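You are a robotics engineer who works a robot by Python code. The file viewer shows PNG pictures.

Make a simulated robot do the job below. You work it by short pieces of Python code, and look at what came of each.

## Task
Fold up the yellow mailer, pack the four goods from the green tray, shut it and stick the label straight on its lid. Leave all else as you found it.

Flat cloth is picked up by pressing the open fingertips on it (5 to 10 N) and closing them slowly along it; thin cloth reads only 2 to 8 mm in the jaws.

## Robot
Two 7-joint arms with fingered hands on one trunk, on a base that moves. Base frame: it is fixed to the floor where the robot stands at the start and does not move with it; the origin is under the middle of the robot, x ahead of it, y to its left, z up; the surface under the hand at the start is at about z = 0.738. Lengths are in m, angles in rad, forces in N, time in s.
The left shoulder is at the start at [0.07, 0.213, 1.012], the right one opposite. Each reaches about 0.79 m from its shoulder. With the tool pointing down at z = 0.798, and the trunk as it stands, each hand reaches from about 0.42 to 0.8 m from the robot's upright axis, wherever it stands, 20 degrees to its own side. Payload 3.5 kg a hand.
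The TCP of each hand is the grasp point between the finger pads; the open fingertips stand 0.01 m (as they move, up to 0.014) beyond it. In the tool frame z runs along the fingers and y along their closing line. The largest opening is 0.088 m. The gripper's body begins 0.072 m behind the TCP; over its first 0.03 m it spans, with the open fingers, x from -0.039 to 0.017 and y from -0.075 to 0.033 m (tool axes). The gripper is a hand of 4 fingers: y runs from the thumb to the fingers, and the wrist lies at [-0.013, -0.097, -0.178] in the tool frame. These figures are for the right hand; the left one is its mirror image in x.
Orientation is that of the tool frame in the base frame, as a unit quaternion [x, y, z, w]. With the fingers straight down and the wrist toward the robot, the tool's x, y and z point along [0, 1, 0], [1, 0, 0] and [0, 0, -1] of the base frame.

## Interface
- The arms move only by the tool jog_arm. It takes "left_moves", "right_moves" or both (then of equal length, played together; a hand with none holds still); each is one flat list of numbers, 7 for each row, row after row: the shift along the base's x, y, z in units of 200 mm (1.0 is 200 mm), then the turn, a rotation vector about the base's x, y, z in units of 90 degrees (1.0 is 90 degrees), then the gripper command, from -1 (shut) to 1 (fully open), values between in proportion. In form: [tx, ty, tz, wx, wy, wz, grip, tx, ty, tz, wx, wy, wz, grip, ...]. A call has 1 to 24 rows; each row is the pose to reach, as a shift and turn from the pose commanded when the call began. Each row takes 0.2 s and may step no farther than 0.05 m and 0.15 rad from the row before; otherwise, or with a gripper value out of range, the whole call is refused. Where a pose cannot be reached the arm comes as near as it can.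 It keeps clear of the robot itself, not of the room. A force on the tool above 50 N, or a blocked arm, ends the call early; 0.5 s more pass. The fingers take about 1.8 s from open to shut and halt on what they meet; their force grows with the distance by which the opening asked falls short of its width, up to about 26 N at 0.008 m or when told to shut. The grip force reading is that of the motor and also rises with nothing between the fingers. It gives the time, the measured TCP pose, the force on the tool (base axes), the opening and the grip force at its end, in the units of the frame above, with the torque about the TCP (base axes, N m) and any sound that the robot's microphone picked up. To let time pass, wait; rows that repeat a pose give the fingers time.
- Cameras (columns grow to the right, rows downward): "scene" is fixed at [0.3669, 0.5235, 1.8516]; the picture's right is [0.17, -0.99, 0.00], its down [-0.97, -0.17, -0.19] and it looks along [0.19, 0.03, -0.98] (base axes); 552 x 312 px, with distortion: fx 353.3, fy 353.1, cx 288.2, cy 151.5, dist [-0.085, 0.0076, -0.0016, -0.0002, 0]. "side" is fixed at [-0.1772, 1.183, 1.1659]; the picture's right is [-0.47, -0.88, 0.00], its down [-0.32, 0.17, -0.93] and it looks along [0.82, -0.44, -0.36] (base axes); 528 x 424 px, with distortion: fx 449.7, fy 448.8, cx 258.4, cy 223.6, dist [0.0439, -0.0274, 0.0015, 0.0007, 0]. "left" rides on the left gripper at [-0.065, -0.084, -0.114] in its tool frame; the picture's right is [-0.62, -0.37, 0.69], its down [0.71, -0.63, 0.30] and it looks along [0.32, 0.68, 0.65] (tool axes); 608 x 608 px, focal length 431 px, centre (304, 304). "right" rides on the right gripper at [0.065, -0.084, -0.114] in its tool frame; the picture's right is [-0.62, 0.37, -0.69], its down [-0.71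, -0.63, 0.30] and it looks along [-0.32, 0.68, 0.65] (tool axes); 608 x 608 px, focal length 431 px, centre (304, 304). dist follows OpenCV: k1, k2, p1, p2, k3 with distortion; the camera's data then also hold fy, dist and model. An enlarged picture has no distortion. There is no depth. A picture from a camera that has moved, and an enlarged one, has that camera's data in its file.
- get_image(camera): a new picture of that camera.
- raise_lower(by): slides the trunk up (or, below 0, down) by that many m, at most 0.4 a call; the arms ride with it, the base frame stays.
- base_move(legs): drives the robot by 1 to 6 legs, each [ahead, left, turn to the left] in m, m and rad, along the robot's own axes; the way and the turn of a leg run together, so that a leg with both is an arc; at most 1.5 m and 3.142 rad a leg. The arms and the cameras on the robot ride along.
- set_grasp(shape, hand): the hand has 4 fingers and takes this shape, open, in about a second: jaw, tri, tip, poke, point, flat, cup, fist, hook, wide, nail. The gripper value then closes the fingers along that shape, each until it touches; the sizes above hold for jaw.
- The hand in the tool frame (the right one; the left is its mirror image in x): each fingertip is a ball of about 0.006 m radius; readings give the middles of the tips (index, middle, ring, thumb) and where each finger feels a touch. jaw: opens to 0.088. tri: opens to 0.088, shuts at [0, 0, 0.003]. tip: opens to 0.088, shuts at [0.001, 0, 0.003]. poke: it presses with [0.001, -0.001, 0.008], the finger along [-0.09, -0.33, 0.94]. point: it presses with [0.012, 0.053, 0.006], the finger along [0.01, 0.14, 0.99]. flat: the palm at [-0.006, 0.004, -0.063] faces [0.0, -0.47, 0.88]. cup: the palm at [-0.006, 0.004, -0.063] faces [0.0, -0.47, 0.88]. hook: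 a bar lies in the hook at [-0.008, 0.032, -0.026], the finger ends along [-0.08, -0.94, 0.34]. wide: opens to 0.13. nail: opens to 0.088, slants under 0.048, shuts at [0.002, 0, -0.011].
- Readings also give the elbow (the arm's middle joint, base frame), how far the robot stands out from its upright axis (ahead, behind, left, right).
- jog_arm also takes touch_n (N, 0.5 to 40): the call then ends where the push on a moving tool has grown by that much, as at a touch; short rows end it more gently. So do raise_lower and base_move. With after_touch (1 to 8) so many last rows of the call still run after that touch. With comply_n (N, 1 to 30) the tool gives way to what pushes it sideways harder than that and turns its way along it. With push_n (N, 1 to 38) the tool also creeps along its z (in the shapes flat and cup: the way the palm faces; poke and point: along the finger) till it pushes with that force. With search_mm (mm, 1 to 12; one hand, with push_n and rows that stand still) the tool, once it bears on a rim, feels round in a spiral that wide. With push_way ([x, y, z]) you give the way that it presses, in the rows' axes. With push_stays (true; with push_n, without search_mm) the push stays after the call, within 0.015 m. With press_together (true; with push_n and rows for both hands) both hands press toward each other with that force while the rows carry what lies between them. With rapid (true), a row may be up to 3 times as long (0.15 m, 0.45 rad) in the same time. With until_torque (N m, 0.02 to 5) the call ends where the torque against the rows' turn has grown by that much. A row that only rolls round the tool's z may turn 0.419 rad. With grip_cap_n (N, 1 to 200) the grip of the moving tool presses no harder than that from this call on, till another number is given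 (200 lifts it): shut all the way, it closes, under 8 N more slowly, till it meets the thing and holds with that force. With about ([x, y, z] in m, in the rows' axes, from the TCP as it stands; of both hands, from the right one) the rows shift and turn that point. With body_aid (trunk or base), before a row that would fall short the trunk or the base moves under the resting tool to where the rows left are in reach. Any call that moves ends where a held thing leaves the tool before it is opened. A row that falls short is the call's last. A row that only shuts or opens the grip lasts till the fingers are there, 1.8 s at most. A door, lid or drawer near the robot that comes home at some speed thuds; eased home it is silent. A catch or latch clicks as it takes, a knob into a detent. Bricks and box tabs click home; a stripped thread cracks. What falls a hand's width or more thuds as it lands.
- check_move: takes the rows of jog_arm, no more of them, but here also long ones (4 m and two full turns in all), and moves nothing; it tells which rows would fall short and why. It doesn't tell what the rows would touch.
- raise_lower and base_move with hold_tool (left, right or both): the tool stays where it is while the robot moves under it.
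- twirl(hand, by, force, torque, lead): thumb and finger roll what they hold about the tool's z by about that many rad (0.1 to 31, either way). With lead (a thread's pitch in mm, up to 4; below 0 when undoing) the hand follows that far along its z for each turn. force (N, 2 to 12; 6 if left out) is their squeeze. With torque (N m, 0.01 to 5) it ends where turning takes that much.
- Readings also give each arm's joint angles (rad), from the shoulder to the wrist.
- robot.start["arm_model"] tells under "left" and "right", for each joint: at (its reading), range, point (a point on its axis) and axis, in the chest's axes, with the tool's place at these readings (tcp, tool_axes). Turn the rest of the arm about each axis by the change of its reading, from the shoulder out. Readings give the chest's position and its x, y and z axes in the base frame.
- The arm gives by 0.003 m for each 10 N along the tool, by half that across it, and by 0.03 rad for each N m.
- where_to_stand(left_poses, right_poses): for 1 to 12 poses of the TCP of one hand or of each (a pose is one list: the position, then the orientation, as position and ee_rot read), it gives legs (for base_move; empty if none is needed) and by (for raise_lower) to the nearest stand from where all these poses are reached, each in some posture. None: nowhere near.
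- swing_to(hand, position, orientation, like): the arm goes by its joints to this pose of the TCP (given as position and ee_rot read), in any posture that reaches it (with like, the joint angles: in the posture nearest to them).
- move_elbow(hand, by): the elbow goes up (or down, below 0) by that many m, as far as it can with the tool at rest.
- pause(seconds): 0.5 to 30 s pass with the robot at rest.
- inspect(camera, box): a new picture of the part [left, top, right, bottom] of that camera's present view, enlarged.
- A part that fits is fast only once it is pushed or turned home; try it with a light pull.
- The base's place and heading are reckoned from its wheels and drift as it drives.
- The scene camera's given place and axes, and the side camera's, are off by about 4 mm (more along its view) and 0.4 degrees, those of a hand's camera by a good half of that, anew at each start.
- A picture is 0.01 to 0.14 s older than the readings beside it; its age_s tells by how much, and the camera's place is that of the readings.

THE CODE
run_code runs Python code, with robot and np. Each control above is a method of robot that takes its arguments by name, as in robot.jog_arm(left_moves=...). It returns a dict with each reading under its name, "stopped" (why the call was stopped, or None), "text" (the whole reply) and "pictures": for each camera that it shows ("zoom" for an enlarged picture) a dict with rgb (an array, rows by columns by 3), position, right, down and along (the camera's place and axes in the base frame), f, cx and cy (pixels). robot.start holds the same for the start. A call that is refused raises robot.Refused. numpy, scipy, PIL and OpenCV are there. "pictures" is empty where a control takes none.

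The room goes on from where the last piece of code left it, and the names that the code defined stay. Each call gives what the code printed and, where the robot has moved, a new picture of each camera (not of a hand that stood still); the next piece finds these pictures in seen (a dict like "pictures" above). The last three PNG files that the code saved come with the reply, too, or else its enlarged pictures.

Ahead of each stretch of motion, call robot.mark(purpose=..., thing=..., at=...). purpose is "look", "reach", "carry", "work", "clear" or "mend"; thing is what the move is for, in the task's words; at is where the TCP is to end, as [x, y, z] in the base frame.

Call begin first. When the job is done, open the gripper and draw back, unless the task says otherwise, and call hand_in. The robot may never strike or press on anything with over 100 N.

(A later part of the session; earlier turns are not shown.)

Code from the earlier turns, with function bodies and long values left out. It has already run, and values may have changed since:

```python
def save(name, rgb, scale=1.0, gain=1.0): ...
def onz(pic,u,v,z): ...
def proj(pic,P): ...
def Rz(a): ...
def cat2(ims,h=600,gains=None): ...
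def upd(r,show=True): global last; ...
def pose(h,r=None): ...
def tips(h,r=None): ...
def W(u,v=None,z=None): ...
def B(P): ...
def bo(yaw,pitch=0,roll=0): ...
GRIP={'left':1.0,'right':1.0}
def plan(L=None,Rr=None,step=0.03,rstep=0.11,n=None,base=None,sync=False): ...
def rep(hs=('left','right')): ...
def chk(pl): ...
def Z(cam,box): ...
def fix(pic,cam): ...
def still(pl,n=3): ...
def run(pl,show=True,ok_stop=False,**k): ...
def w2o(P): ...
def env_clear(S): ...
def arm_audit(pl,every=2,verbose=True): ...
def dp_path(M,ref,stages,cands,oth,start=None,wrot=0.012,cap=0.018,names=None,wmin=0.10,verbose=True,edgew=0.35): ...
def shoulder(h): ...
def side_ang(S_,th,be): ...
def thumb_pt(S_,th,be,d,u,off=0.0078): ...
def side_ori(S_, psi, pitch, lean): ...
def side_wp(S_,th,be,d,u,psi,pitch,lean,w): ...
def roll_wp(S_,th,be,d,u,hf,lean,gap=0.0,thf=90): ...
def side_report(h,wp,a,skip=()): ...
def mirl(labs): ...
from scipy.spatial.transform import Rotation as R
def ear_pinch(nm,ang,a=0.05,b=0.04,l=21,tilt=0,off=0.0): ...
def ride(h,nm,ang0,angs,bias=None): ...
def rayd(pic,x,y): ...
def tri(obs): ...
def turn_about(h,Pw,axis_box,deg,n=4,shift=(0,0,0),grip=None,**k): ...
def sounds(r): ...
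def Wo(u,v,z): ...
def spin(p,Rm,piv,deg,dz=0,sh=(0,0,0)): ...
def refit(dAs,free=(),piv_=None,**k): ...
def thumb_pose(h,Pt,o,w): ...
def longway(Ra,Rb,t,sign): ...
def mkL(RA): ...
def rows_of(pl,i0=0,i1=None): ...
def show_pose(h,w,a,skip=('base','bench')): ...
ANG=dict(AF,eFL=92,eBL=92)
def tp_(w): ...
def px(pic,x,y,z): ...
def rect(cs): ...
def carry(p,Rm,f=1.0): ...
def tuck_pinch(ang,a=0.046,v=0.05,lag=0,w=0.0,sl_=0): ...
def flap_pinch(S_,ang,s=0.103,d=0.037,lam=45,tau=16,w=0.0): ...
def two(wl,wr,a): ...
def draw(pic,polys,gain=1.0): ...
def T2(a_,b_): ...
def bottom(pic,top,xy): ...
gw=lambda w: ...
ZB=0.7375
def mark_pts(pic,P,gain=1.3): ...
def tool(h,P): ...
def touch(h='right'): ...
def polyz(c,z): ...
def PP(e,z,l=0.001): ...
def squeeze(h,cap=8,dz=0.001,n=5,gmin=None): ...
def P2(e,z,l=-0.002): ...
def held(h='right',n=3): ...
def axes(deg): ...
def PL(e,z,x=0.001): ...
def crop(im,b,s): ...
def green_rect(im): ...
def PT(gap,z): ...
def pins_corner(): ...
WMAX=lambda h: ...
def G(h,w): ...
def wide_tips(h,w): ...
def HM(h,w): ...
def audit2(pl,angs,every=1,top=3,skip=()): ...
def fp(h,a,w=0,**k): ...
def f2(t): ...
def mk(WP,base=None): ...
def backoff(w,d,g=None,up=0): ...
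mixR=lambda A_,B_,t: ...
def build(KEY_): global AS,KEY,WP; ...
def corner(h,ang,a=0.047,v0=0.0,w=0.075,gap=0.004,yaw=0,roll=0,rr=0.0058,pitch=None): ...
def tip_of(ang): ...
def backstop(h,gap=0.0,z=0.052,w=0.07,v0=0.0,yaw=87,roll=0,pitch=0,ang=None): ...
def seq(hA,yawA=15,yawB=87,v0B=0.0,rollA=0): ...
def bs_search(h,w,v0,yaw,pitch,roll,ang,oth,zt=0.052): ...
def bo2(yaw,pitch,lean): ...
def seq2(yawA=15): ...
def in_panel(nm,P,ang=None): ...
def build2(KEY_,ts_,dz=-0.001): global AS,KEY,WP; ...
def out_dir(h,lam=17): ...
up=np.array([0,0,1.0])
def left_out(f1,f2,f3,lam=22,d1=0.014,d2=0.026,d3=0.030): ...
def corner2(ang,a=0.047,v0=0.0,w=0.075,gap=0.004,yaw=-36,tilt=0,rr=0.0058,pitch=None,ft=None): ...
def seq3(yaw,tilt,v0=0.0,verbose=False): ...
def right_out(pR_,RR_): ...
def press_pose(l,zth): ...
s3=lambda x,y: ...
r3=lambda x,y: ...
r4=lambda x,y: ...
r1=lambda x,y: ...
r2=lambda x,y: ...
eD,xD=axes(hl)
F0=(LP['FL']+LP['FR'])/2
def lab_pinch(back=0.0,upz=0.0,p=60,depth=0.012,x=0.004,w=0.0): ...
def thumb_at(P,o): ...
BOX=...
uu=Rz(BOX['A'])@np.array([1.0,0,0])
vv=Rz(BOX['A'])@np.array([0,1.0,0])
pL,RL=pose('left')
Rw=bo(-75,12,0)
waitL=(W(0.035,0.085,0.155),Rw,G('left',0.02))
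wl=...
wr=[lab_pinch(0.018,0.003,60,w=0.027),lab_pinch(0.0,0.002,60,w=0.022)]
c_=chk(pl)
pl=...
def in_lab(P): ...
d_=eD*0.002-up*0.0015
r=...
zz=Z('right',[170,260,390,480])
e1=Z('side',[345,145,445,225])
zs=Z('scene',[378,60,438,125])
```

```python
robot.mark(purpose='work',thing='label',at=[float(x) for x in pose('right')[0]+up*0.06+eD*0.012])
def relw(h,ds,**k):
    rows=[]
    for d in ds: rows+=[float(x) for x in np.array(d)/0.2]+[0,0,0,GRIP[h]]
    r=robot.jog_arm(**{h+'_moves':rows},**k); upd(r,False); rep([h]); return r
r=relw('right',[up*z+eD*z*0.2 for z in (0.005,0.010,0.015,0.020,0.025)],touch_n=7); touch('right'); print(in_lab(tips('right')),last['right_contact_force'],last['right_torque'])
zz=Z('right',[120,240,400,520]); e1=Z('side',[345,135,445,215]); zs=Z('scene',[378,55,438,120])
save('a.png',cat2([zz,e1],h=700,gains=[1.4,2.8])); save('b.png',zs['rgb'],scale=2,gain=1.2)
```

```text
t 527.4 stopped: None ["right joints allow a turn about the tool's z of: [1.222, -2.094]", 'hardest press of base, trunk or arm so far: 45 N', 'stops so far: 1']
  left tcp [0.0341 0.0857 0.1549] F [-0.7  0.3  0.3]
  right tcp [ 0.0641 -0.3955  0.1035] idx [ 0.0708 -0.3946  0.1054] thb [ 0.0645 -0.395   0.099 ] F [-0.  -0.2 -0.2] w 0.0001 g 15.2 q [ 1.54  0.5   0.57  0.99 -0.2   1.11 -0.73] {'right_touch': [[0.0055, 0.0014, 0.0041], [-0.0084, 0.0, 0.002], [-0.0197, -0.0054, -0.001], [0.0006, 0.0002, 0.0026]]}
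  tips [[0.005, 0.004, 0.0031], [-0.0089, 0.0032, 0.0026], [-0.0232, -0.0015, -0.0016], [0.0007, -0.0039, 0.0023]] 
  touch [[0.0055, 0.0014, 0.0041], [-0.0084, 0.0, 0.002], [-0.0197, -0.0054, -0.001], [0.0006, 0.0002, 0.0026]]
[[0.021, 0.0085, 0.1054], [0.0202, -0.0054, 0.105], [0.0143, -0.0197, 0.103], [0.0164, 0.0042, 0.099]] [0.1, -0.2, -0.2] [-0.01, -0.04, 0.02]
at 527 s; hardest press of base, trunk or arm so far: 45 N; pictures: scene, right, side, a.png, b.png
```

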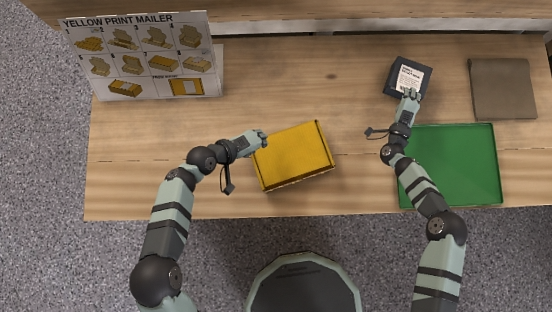

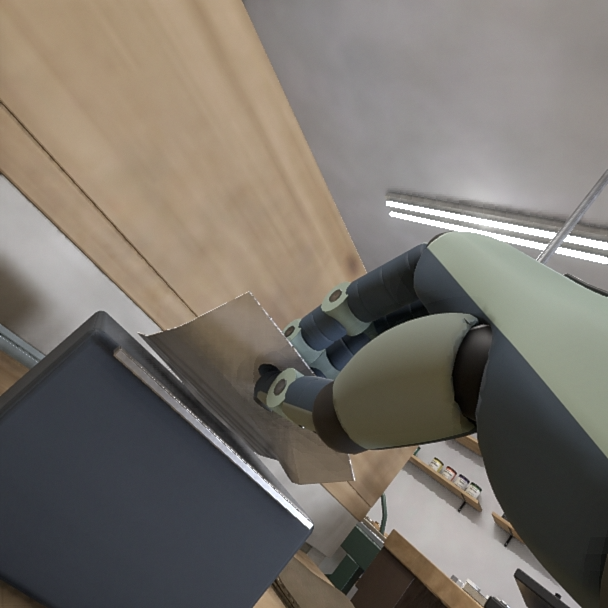

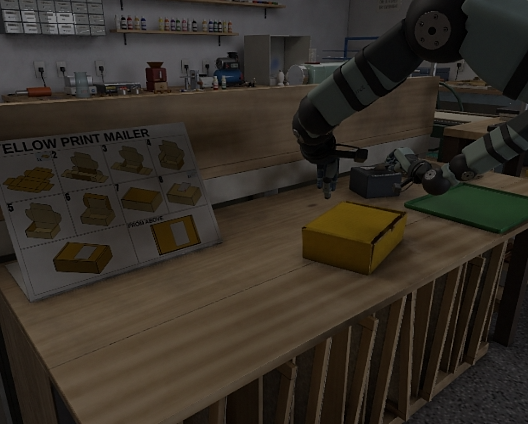

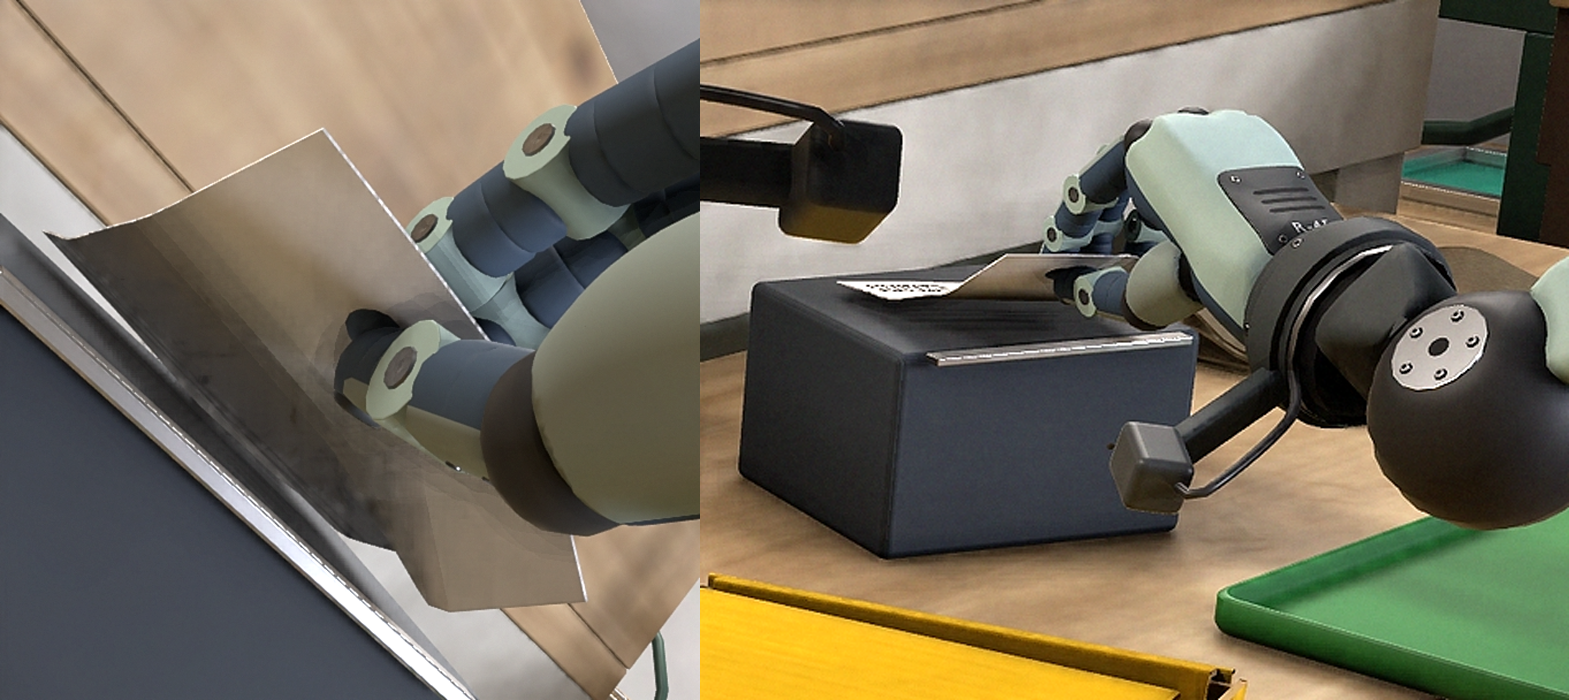

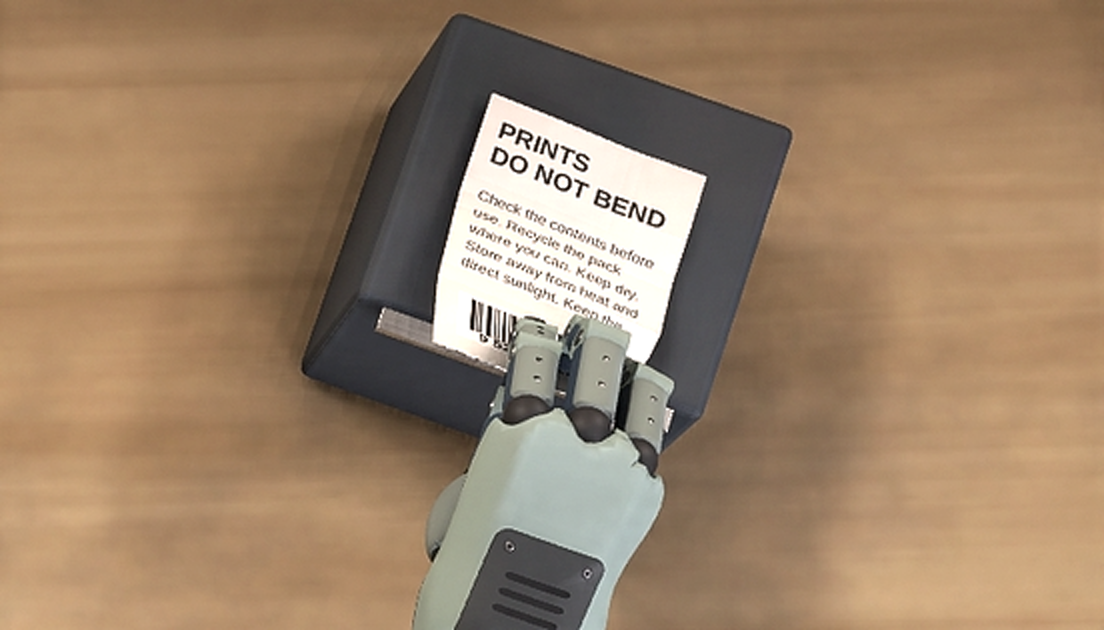

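```python
robot.mark(purpose='carry',thing='label',at=[float(x) for x in W(-0.043,-0.016,0.10)])
r=relw('right',[up*0.015+eD*0.002,up*0.035,up*0.055-eD*0.008,up*0.072-eD*0.022+xD*0.008]); touch('right')
zz=Z('right',[100,240,420,560]); e1=Z('side',[335,110,455,215]); zs=Z('scene',[368,55,438,130]); zl=Z('left',[250,0,430,180])
save('a.png',cat2([zz,e1],h=700,gains=[1.4,2.8])); save('b.png',cat2([zs,zl],h=630,gains=[1.2,1.6]))
```

```text
t 528.6 stopped: None ["right joints allow a turn about the tool's z of: [2.269, -4.887]", 'hardest press of base, trunk or arm so far: 45 N', 'stops so far: 1']
  left tcp [0.0339 0.0859 0.1552] F [-0.6  0.3 -0.2]
  right tcp [ 0.0502 -0.3757  0.1769] idx [ 0.057  -0.3748  0.1788] thb [ 0.0499 -0.3739  0.1727] F [-0.2 -0.4 -0.3] w 0.0001 g 14.7 q [ 1.8   0.6   0.56  1.32 -0.14  1.2  -0.81] {'right_touch': [[0.0054, 0.0008, 0.0035], [-0.0072, 0.0001, 0.0015], None, [-0.0001, 0.0001, 0.0025]]}
  tips [[0.005, 0.004, 0.0031], [-0.0087, 0.004, 0.0031], [-0.0232, -0.0015, -0.0016], [0.0012, -0.0043, 0.0009]] 
  touch [[0.0054, 0.0008, 0.0035], [-0.0072, 0.0001, 0.0015], None, [-0.0001, 0.0001, 0.0025]]
at 529 s; hardest press of base, trunk or arm so far: 45 N; pictures: scene, right, side, a.png, b.png
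```

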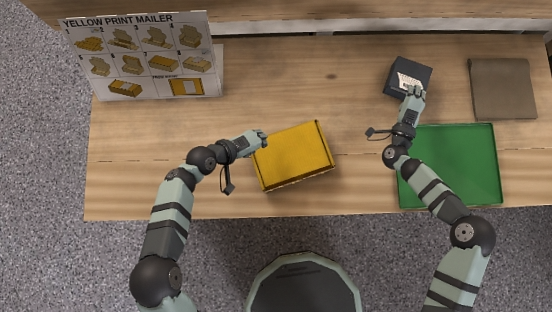

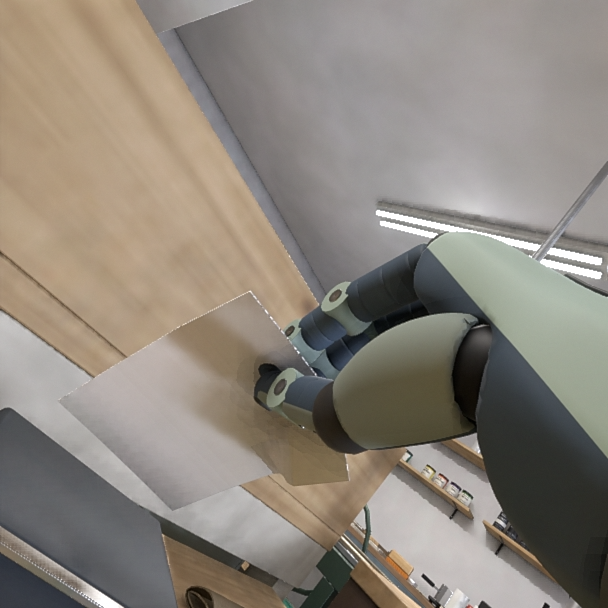

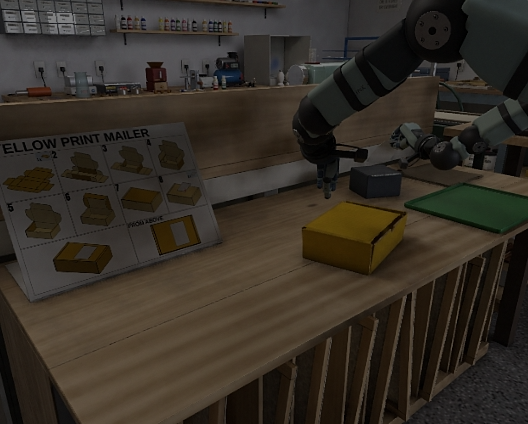

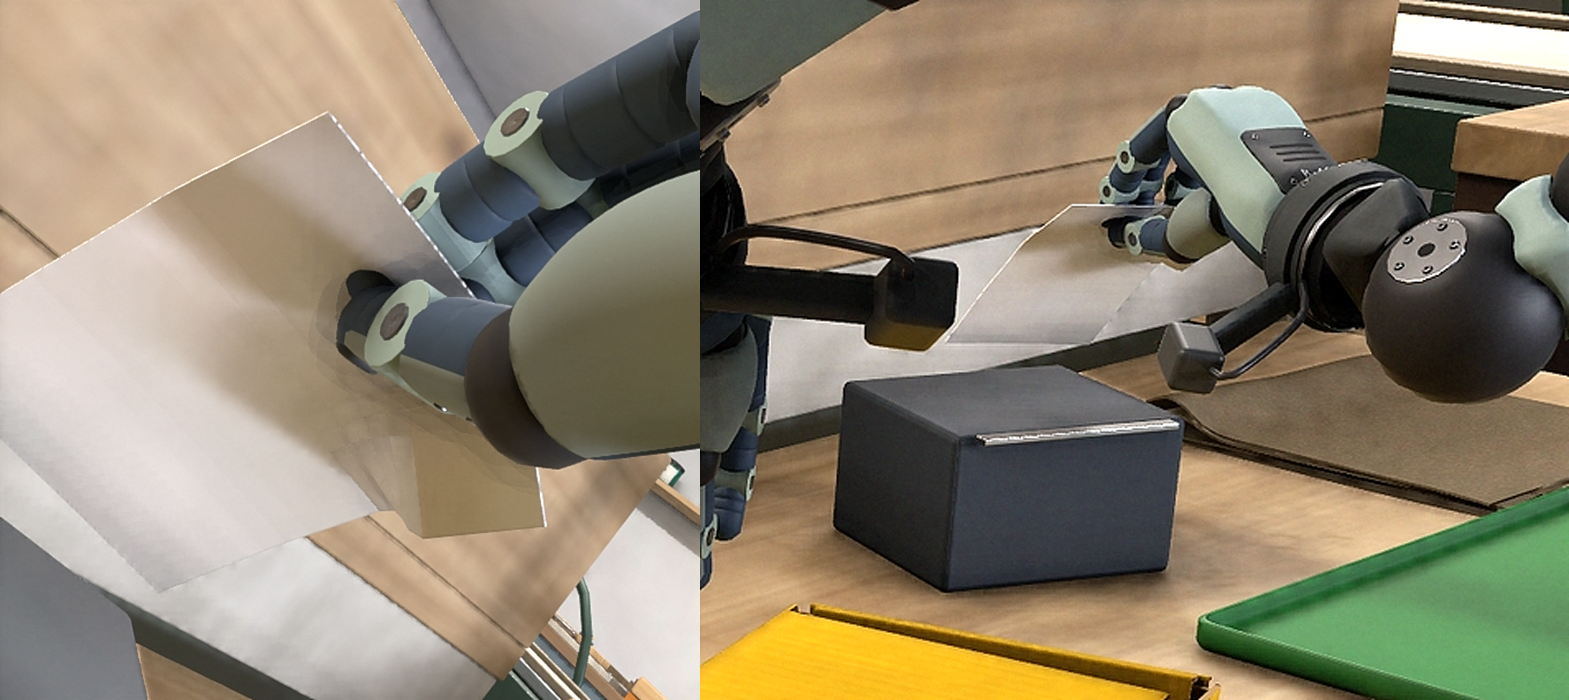

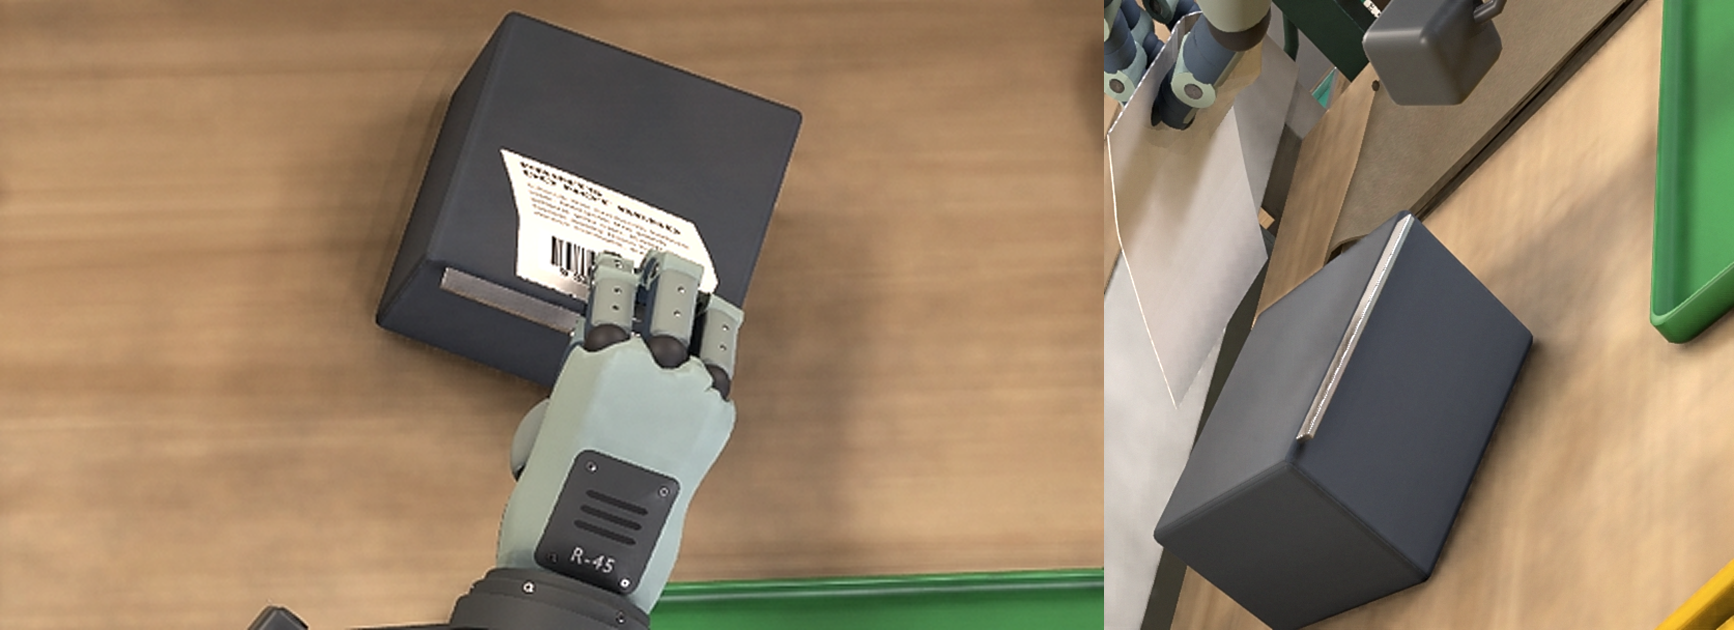

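```python
pR=robot.get_image(camera='right')['pictures']['right']
ks=700/e1['rgb'].shape[0]; kl=630/608; kz=700/608
sS=lambda x,y:(zs,(x/2,y/2)); sD=lambda x,y:(e1,((x-700)/ks,y/ks)); sL=lambda x,y:(zl,((x-1104)/kl,y/kl)); sR=lambda x,y:(zz,(x/kz,y/kz))
OB={'NL':[sR(329,112),sS(518,274),sD(1072,204)],'FL':[(pR,(59,402)),sS(501,150),sD(946,342),sL(1178,409)],'FR':[sR(161,591),sS(692,220),sD(1101,343),sL(1268,258)]}
LC={}
for k,o in OB.items():
    P,e=tri(o); LC[k]=P; print(k,in_lab(P[None]),round(e,4),'tool',tool('right',P).round(4))
wd=LC['FL']-LC['FR']; print('far edge len',np.linalg.norm(wd),'dir',np.round([wd@eD,wd@xD,wd[2]]/np.linalg.norm(wd),3))
# near right corner: on the ray, 0.076 from NL
o_=np.array(zz['position']); d_=rayd(zz,546/kz,526/kz); ss=np.linspace(0.1,0.25,1501); dd=np.linalg.norm(o_+ss[:,None]*d_-LC['NL'],axis=1); k_=np.where(np.abs(dd-0.076)<0.0001)[0]
for k in k_[[0,-1]]:
    P=o_+ss[k]*d_; wn=(LC['NL']-P)/0.076; print('NR',in_lab(P[None]),'dir',np.round([wn@eD,wn@xD,wn[2]],3),'tool',tool('right',P).round(4))
ch=LC['FL']-LC['NL']; print('chord',np.linalg.norm(ch),np.round([ch@eD,ch@xD,ch[2]]/np.linalg.norm(ch),3))
```

```text
NL [[-0.0167, 0.0453, 0.1876]] 0.0008 tool [ 0.0354  0.0045 -0.0137]
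FL [[0.0656, 0.0507, 0.109]] 0.0021 tool [ 0.0405 -0.0226  0.0969]
FR [[0.0659, -0.0261, 0.1031]] 0.0033 tool [-0.0362 -0.0278  0.0998]
far edge len 0.07695488027116582 dir [-0.004  0.997  0.077]
NR [[-0.0192, -0.0281, 0.1681]] dir [0.033 0.965 0.256] tool [-0.0379 -0.0138 -0.0064]
NR [[-0.019, -0.0283, 0.1682]] dir [0.03  0.967 0.256] tool [-0.0381 -0.0137 -0.0062]
chord 0.11395298876409883 [ 0.722  0.047 -0.69 ]
at 529 s; hardest press of base, trunk or arm so far: 45 N; pictures: none, as the robot has not moved
```

```python
za=Z('right',[150,270,290,410]); zb=Z('right',[240,400,380,540])
save('a.png',cat2([za,zb],h=912,gains=[1.5,1.5]))
```

```text
at 529 s; hardest press of base, trunk or arm so far: 45 N; pictures: a.png
```

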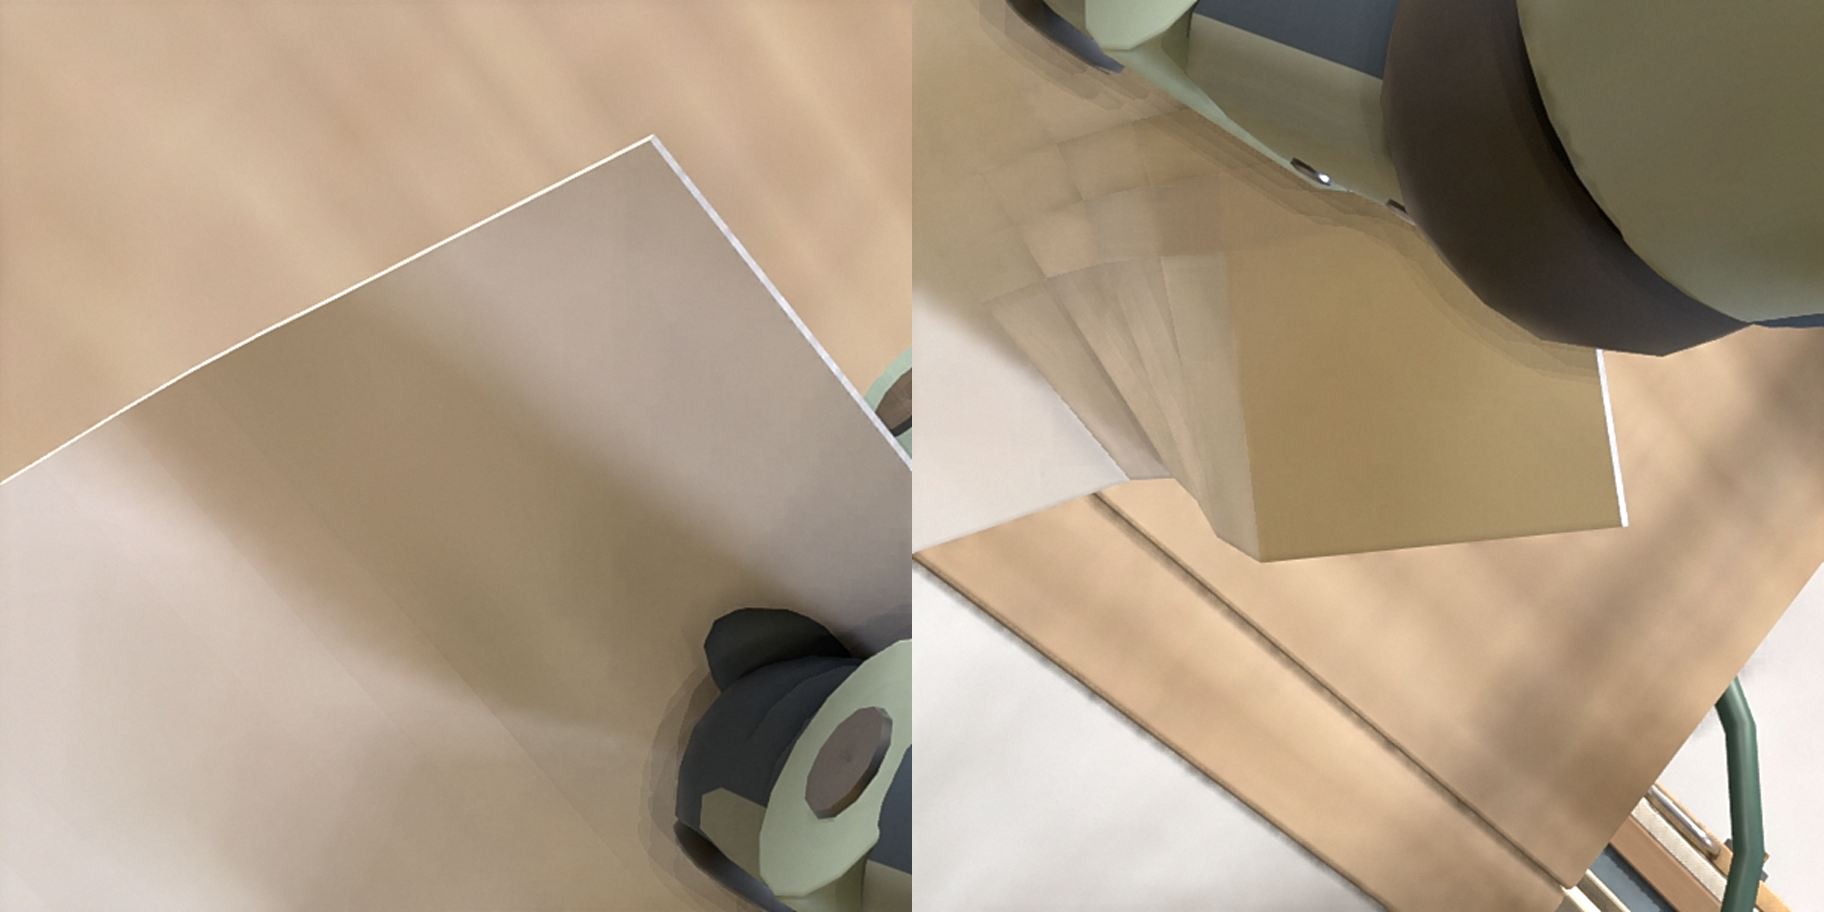

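```python
pT,RT=pose('right'); FMt=tool('right',(LC['FL']+LC['FR'])/2); wt=RT.T@wd/np.linalg.norm(wd); print(FMt.round(4),wt.round(3))
uu=Rz(BOX['A'])@np.array([1.0,0,0]); vv=Rz(BOX['A'])@np.array([0,1.0,0])
o=bo(0,60,0); w_=o@wt; ax=np.cross(w_,vv); o=R.from_rotvec(ax/np.linalg.norm(ax)*np.arcsin(np.linalg.norm(ax))).as_matrix()@o
UT,VT=0.062,-0.020
ph=W(UT,VT,0.087)-o@FMt; print(B(ph))
wp=[(W(0.030,-0.30,0.186),mixR(RT,o,0.3)),(W(0.002,-0.15,0.186),mixR(RT,o,0.75)),(ph+up*0.02-vv*0.03,o),(ph,o)]
pl=plan(Rr=wp,step=0.022,rstep=0.08); c_=chk(pl); print(c_); audit2(pl,ANG,every=4,skip=('base',),top=2); arm_audit(pl)
if 'every row' in c_:
    robot.mark(purpose='carry',thing='label',at=[float(x) for x in ph])
    r=run(still(pl,2)); touch('right')
    pR=robot.get_image(camera='right')['pictures']['right']; pLf=robot.get_image(camera='left')['pictures']['left']
    zs=Z('scene',[245,112,340,200]); e1=Z('side',[300,140,440,280])
    TGT=W(np.array([(UT,VT+0.038,0.0705),(UT,VT-0.038,0.0705),(UT-0.115,VT-0.038,0.066),(UT-0.115,VT+0.038,0.066)]))
    save('a.png',draw(pLf,[TGT],1.4),scale=1.6); save('b.png',cat2([draw(zs,[TGT],1.2),draw(e1,[TGT],2.6)],h=630))
```

```text
[ 0.0021 -0.0252  0.0984] [ 0.997  0.067 -0.039]
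[-0.0106 -0.0166  0.1579]
N=17 every row is in reach
0 r: cam/oR 105 cam/rR 105
4 r: cam/oR 78 cam/rR 79
8 r: cam/front 84 cam/oR 89
12 r: cam/front 94 wrist/front 95
16 r: index/o-index 61 index/o-middle 73
right arm clearance 122 mm ('bench', 16) lowest wrist 0.164
t 532.9 stopped: None ["right joints allow a turn about the tool's z of: [3.491, -0.175]", 'hardest press of base, trunk or arm so far: 45 N', 'stops so far: 1']
  left tcp [0.0349 0.086  0.154 ] F [ 1.1 -0.1 -0.5]
  right tcp [-0.0076 -0.0176  0.1547] idx [-0.0029 -0.0124  0.1562] thb [-0.0084 -0.017   0.15  ] F [-0.2 -0.4 -0.8] w 0.0001 g 15.1 q [ 2.   -0.15  0.15  1.86 -0.62  1.55 -0.77] {'right_touch': [[0.0052, 0.0009, 0.0013], [-0.0084, 0.0004, 0.0022], None, [0.0012, 0.0004, 0.0021]]}
  tips [[0.005, 0.004, 0.0031], [-0.0087, 0.004, 0.0031], [-0.0226, -0.002, -0.0012], [0.0009, -0.0044, 0.0016]] 
  touch [[0.0052, 0.0009, 0.0013], [-0.0084, 0.0004, 0.0022], None, [0.0012, 0.0004, 0.0021]]
at 533 s; hardest press of base, trunk or arm so far: 45 N; pictures: scene, right, side, a.png, b.png
```

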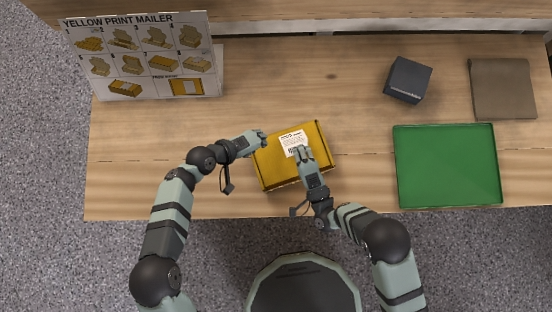

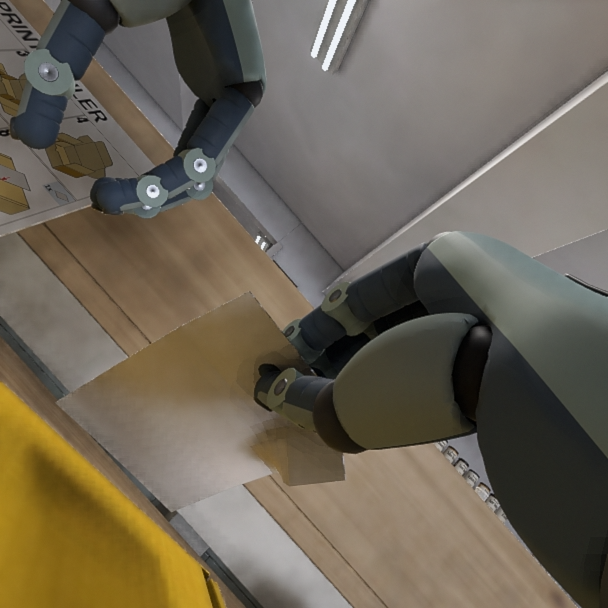

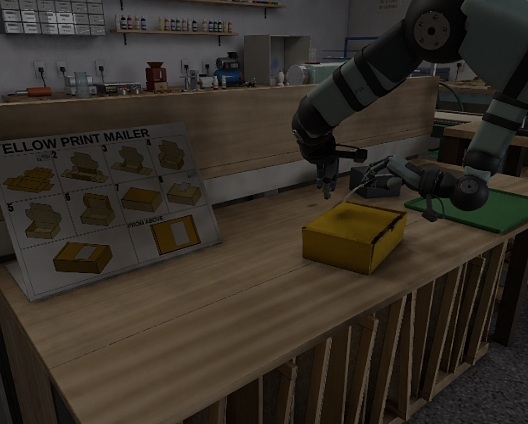

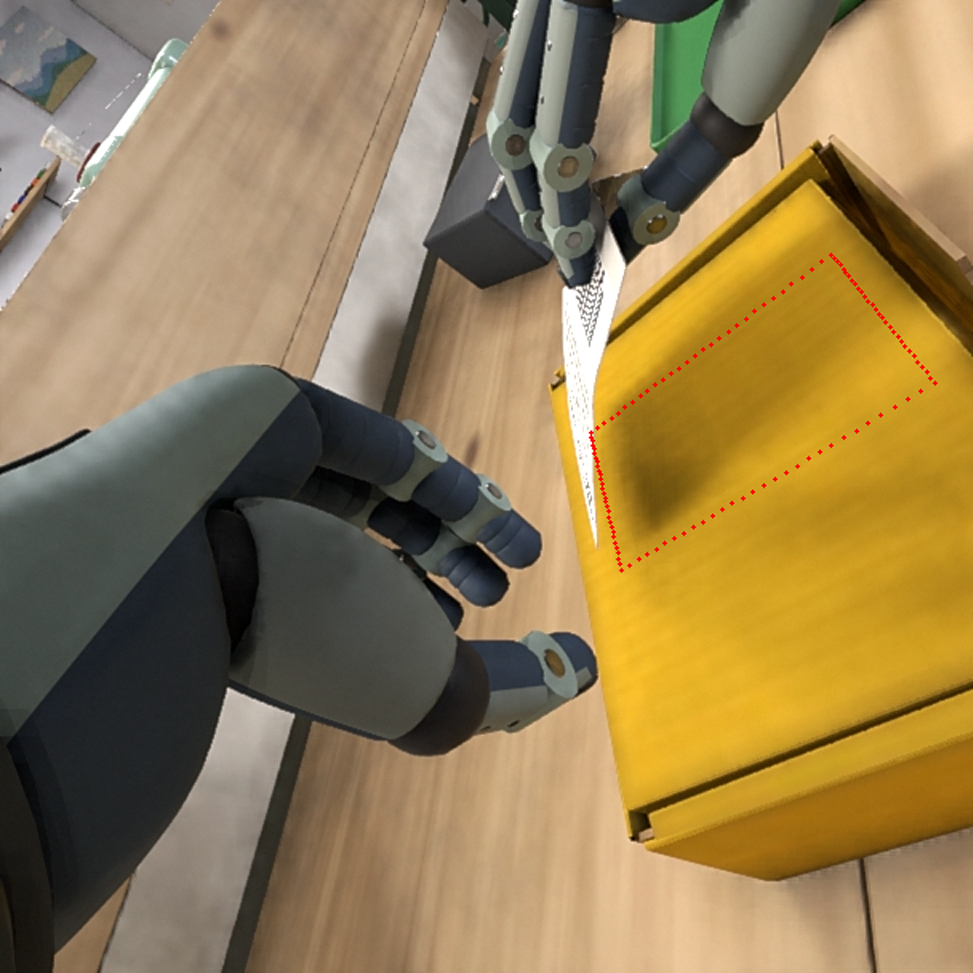

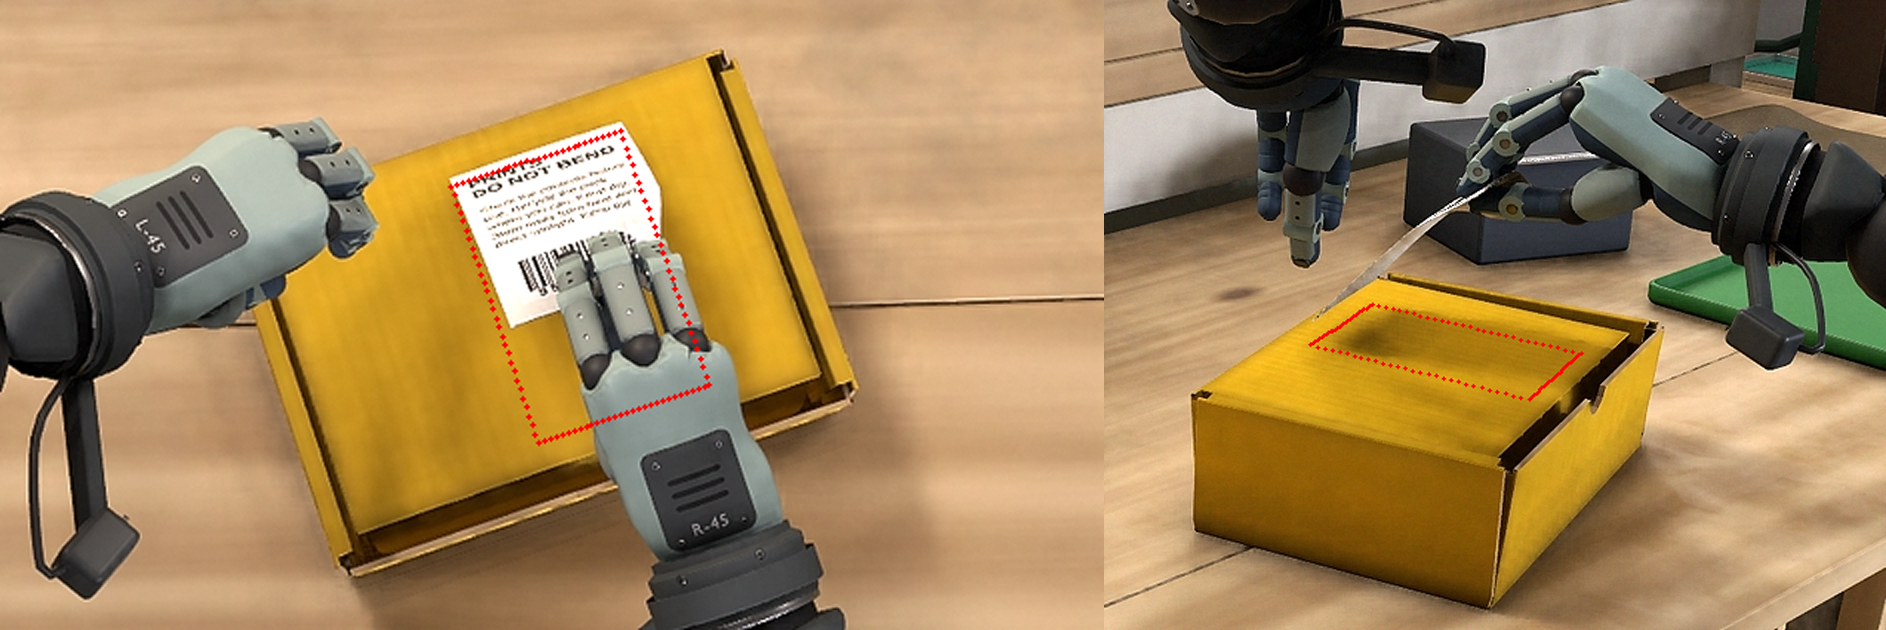

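```python
def img(cam):
    r=robot.get_image(camera=cam); return fix(r['pictures'][cam],cam)
try:
    pS=img('scene'); pD=img('side'); pLf=img('left'); pR=img('right')
except Exception as e:
    print('ERR',e)
ctr=W(0.01,-0.02,0.085)
for n,p in (('scene',pS),('side',pD),('left',pLf),('right',pR)):
    print(n,proj(p,np.array([ctr])),proj(p,TGT).round(0).tolist())
save('a.png',cat2([draw(pLf,[TGT]),draw(pR,[TGT])],h=700))
c=proj(pS,np.array([ctr]))[0]; zs=Z('scene',[c[0]-50,c[1]-50,c[0]+50,c[1]+50])
c=proj(pD,np.array([ctr]))[0]; e1=Z('side',[c[0]-55,c[1]-55,c[0]+55,c[1]+55])
save('b.png',cat2([draw(zs,[TGT]),draw(e1,[TGT])],h=700))
print(zs['rgb'].shape,e1['rgb'].shape)
```

```text
scene [[295.901  149.0822]] [[278.0, 138.0], [302.0, 130.0], [315.0, 166.0], [291.0, 174.0]]
side [[356.8876 210.1585]] [[328.0, 217.0], [342.0, 207.0], [389.0, 218.0], [377.0, 229.0]]
left [[428.0648 247.0441]] [[388.0, 352.0], [369.0, 268.0], [518.0, 157.0], [581.0, 236.0]]
right [[129.4374 513.9959]] [[34.0, 425.0], [153.0, 533.0], [186.0, 809.0], [-83.0, 637.0]]
(315, 552, 3) (425, 528, 3)
at 533 s; hardest press of base, trunk or arm so far: 45 N; pictures: a.png
```

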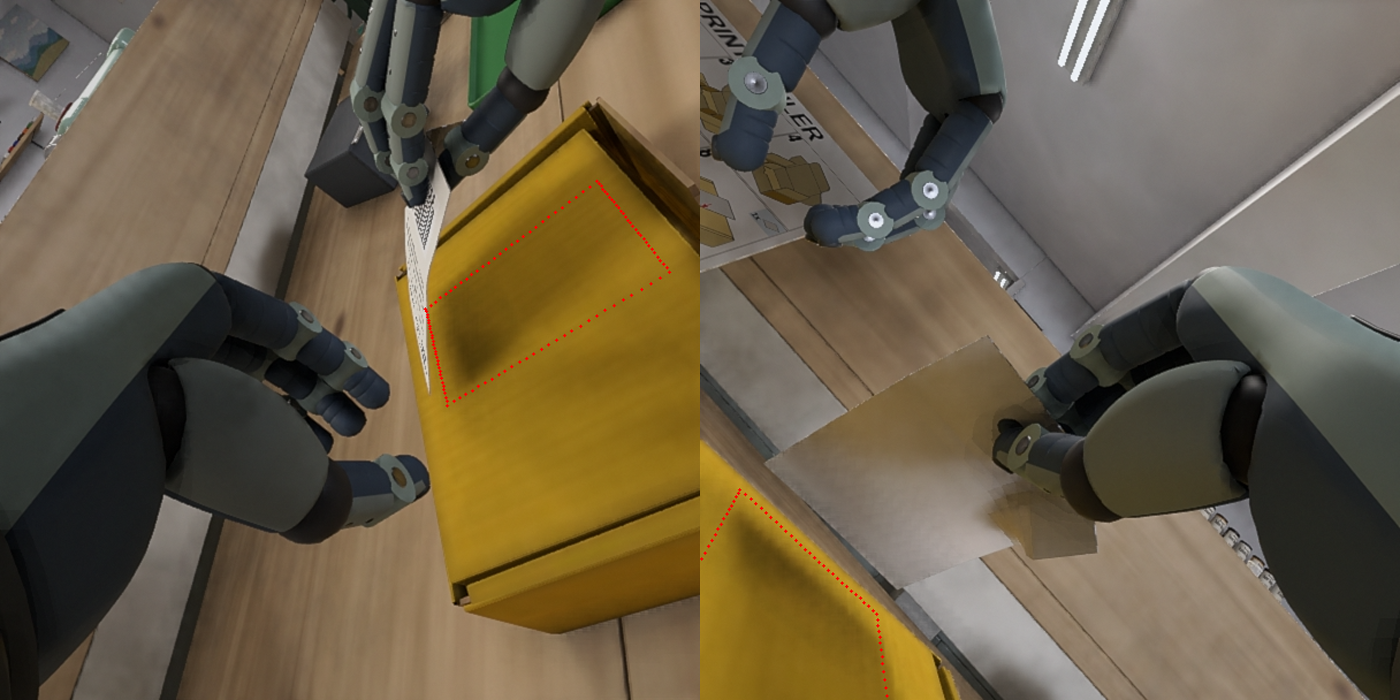

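```python
c=proj(pS,np.array([ctr]))[0]; zs=Z('scene',[c[0]-46,c[1]-40,c[0]+46,c[1]+40])
c=proj(pD,np.array([ctr]))[0]; e1=Z('side',[c[0]-55,c[1]-45,c[0]+55,c[1]+45])
print(zs['rgb'].shape,e1['rgb'].shape)
save('s1.png',zs['rgb'],scale=2)
save('s2.png',e1['rgb'],scale=2)
zr=Z('right',[20,260,380,608]); print(zr['rgb'].shape)
save('s3.png',zr['rgb'],scale=1.6,gain=1.3)
```

```text
(315, 552, 3) (425, 528, 3)
(608, 608, 3)
at 533 s; hardest press of base, trunk or arm so far: 45 N; pictures: s1.png, s2.png, s3.png
```

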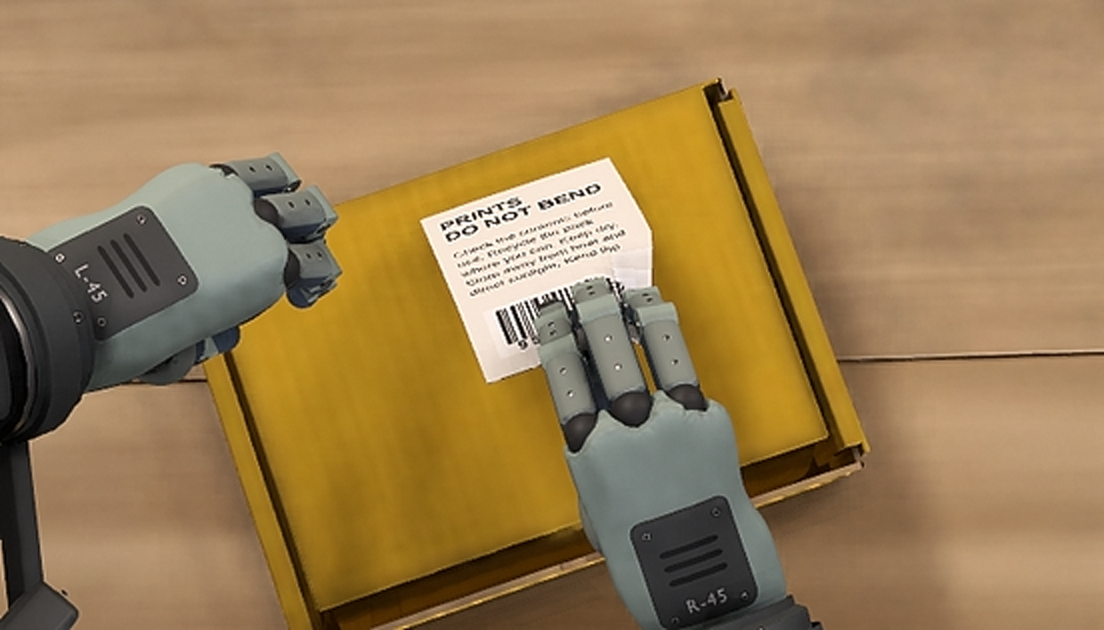

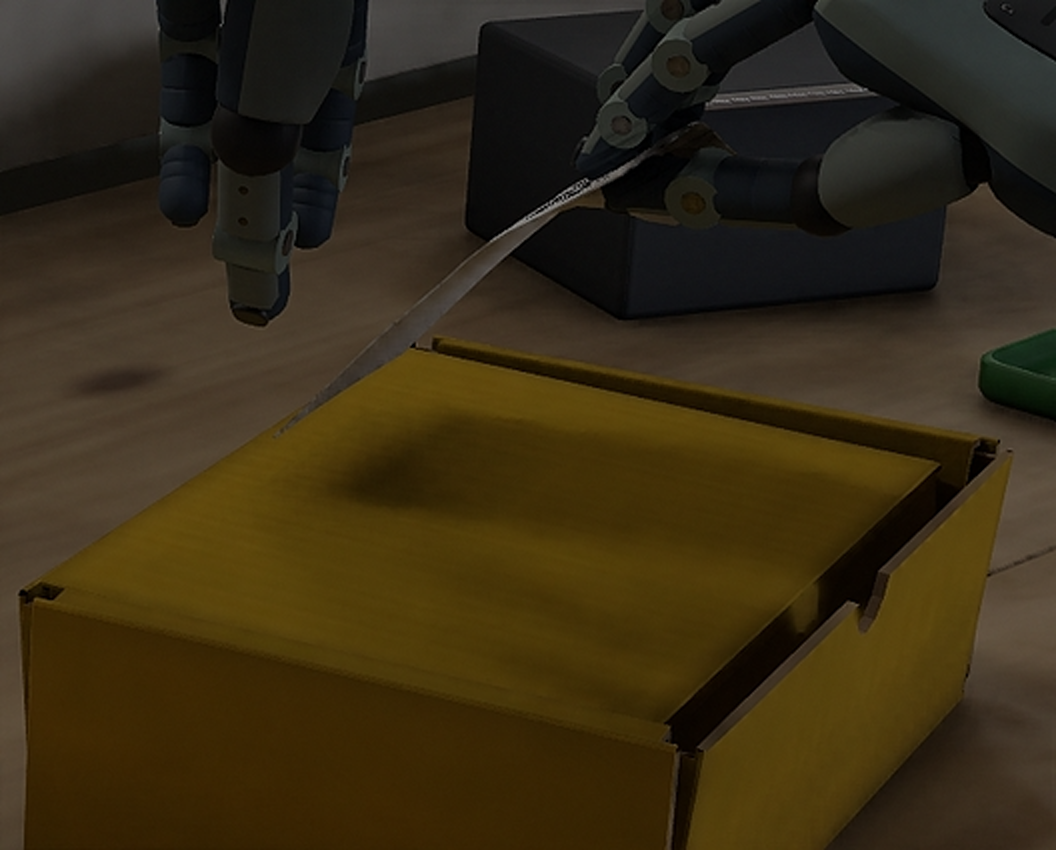

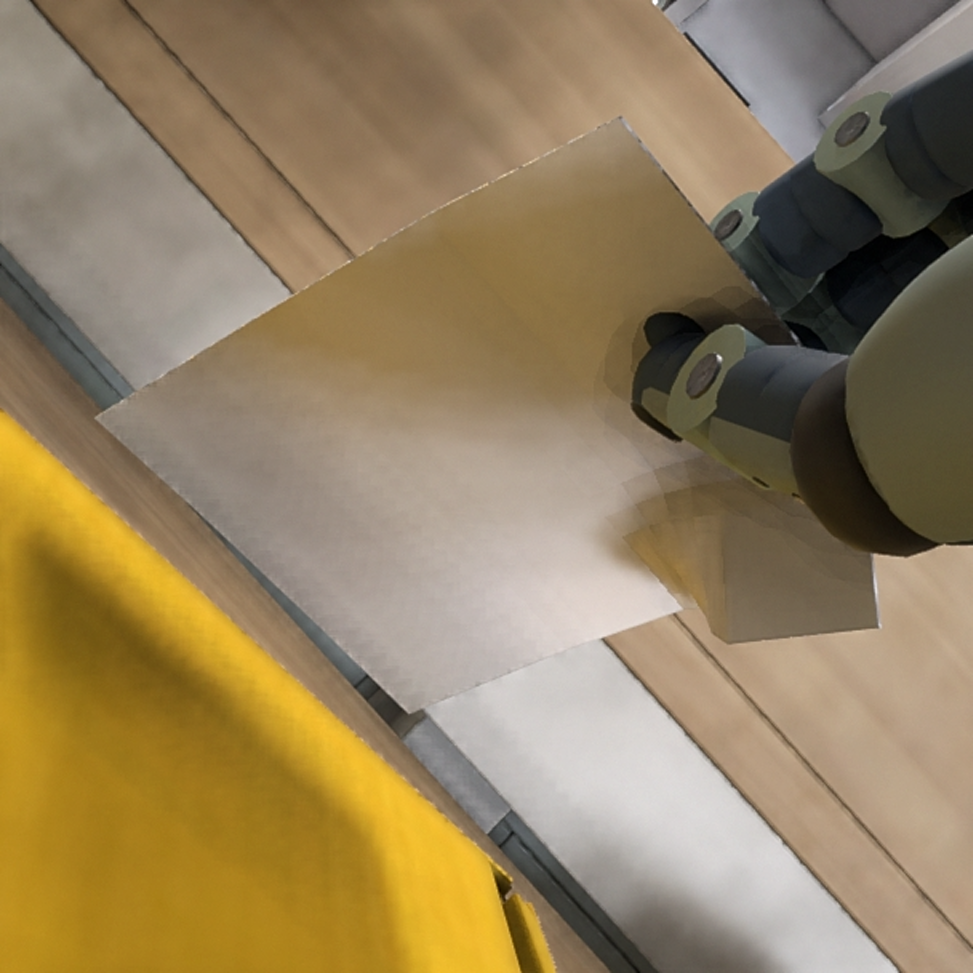

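```python
def px(x,y,s): return ((x+0.5)/s-0.5,(y+0.5)/s-0.5)
FL,e_=tri([(zs,px(421,220,2)),(zr,px(96,417,1.6)),(e1,px(276,436,2))]); print('FL',B(FL),e_)
FR,e_=tri([(zs,px(608,158,2)),(zr,px(412,713,1.6))]); print('FR',B(FR),e_)
FL2,e_=tri([(zs,px(421,220,2)),(zr,px(96,417,1.6))]); print('FL2',B(FL2),e_)
NL,e_=tri([(zs,px(487,382,2)),(zr,px(621,117,1.6))]); print('NL',B(NL),e_)
print('far edge heading',np.degrees(np.arctan2((B(FL2)-B(FR))[0],(B(FL2)-B(FR))[1])), 'len',np.linalg.norm(FL2-FR))
print('left edge heading',np.degrees(np.arctan2((B(FL2)-B(NL))[1],(B(FL2)-B(NL))[0])), 'len',np.linalg.norm(FL2-NL))
for n,xy,z in (('back l',(340,203),0.070),('back r',(703,86),0.070),('front r',(828,438),0.066),('front l',(321,610),0.066),('left mid',(230,350),0.068)):
    print(n,B(onz(zs,*px(*xy,2),ZB+z)))
print(B(tips('right')))
```

```text
FL [0.0619 0.0187 0.0831] 0.0015412065097632544
FR [ 0.0628 -0.0577  0.0825] 0.0002612850647826134
FL2 [0.0627 0.0188 0.0822] 0.0010906276832813107
NL [-0.0187  0.0191  0.1625] 0.0008782452198291671
far edge heading -0.06428307703716918 len 0.07645750292747826
left edge heading -0.23864312721569841 len 0.11432118531315845
back l [0.0819 0.0446 0.07  ]
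back r [ 0.0812 -0.1041  0.07  ]
front r [-0.0646 -0.1033  0.066 ]
front l [-0.065   0.1003  0.066 ]
left mid [0.0408 0.1026 0.068 ]
[[-0.0029 -0.0124  0.1562]
 [-0.0029 -0.0261  0.1573]
 [-0.0097 -0.0402  0.1554]
 [-0.0084 -0.017   0.15  ]]
at 533 s; hardest press of base, trunk or arm so far: 45 N; pictures: none, as the robot has not moved
```

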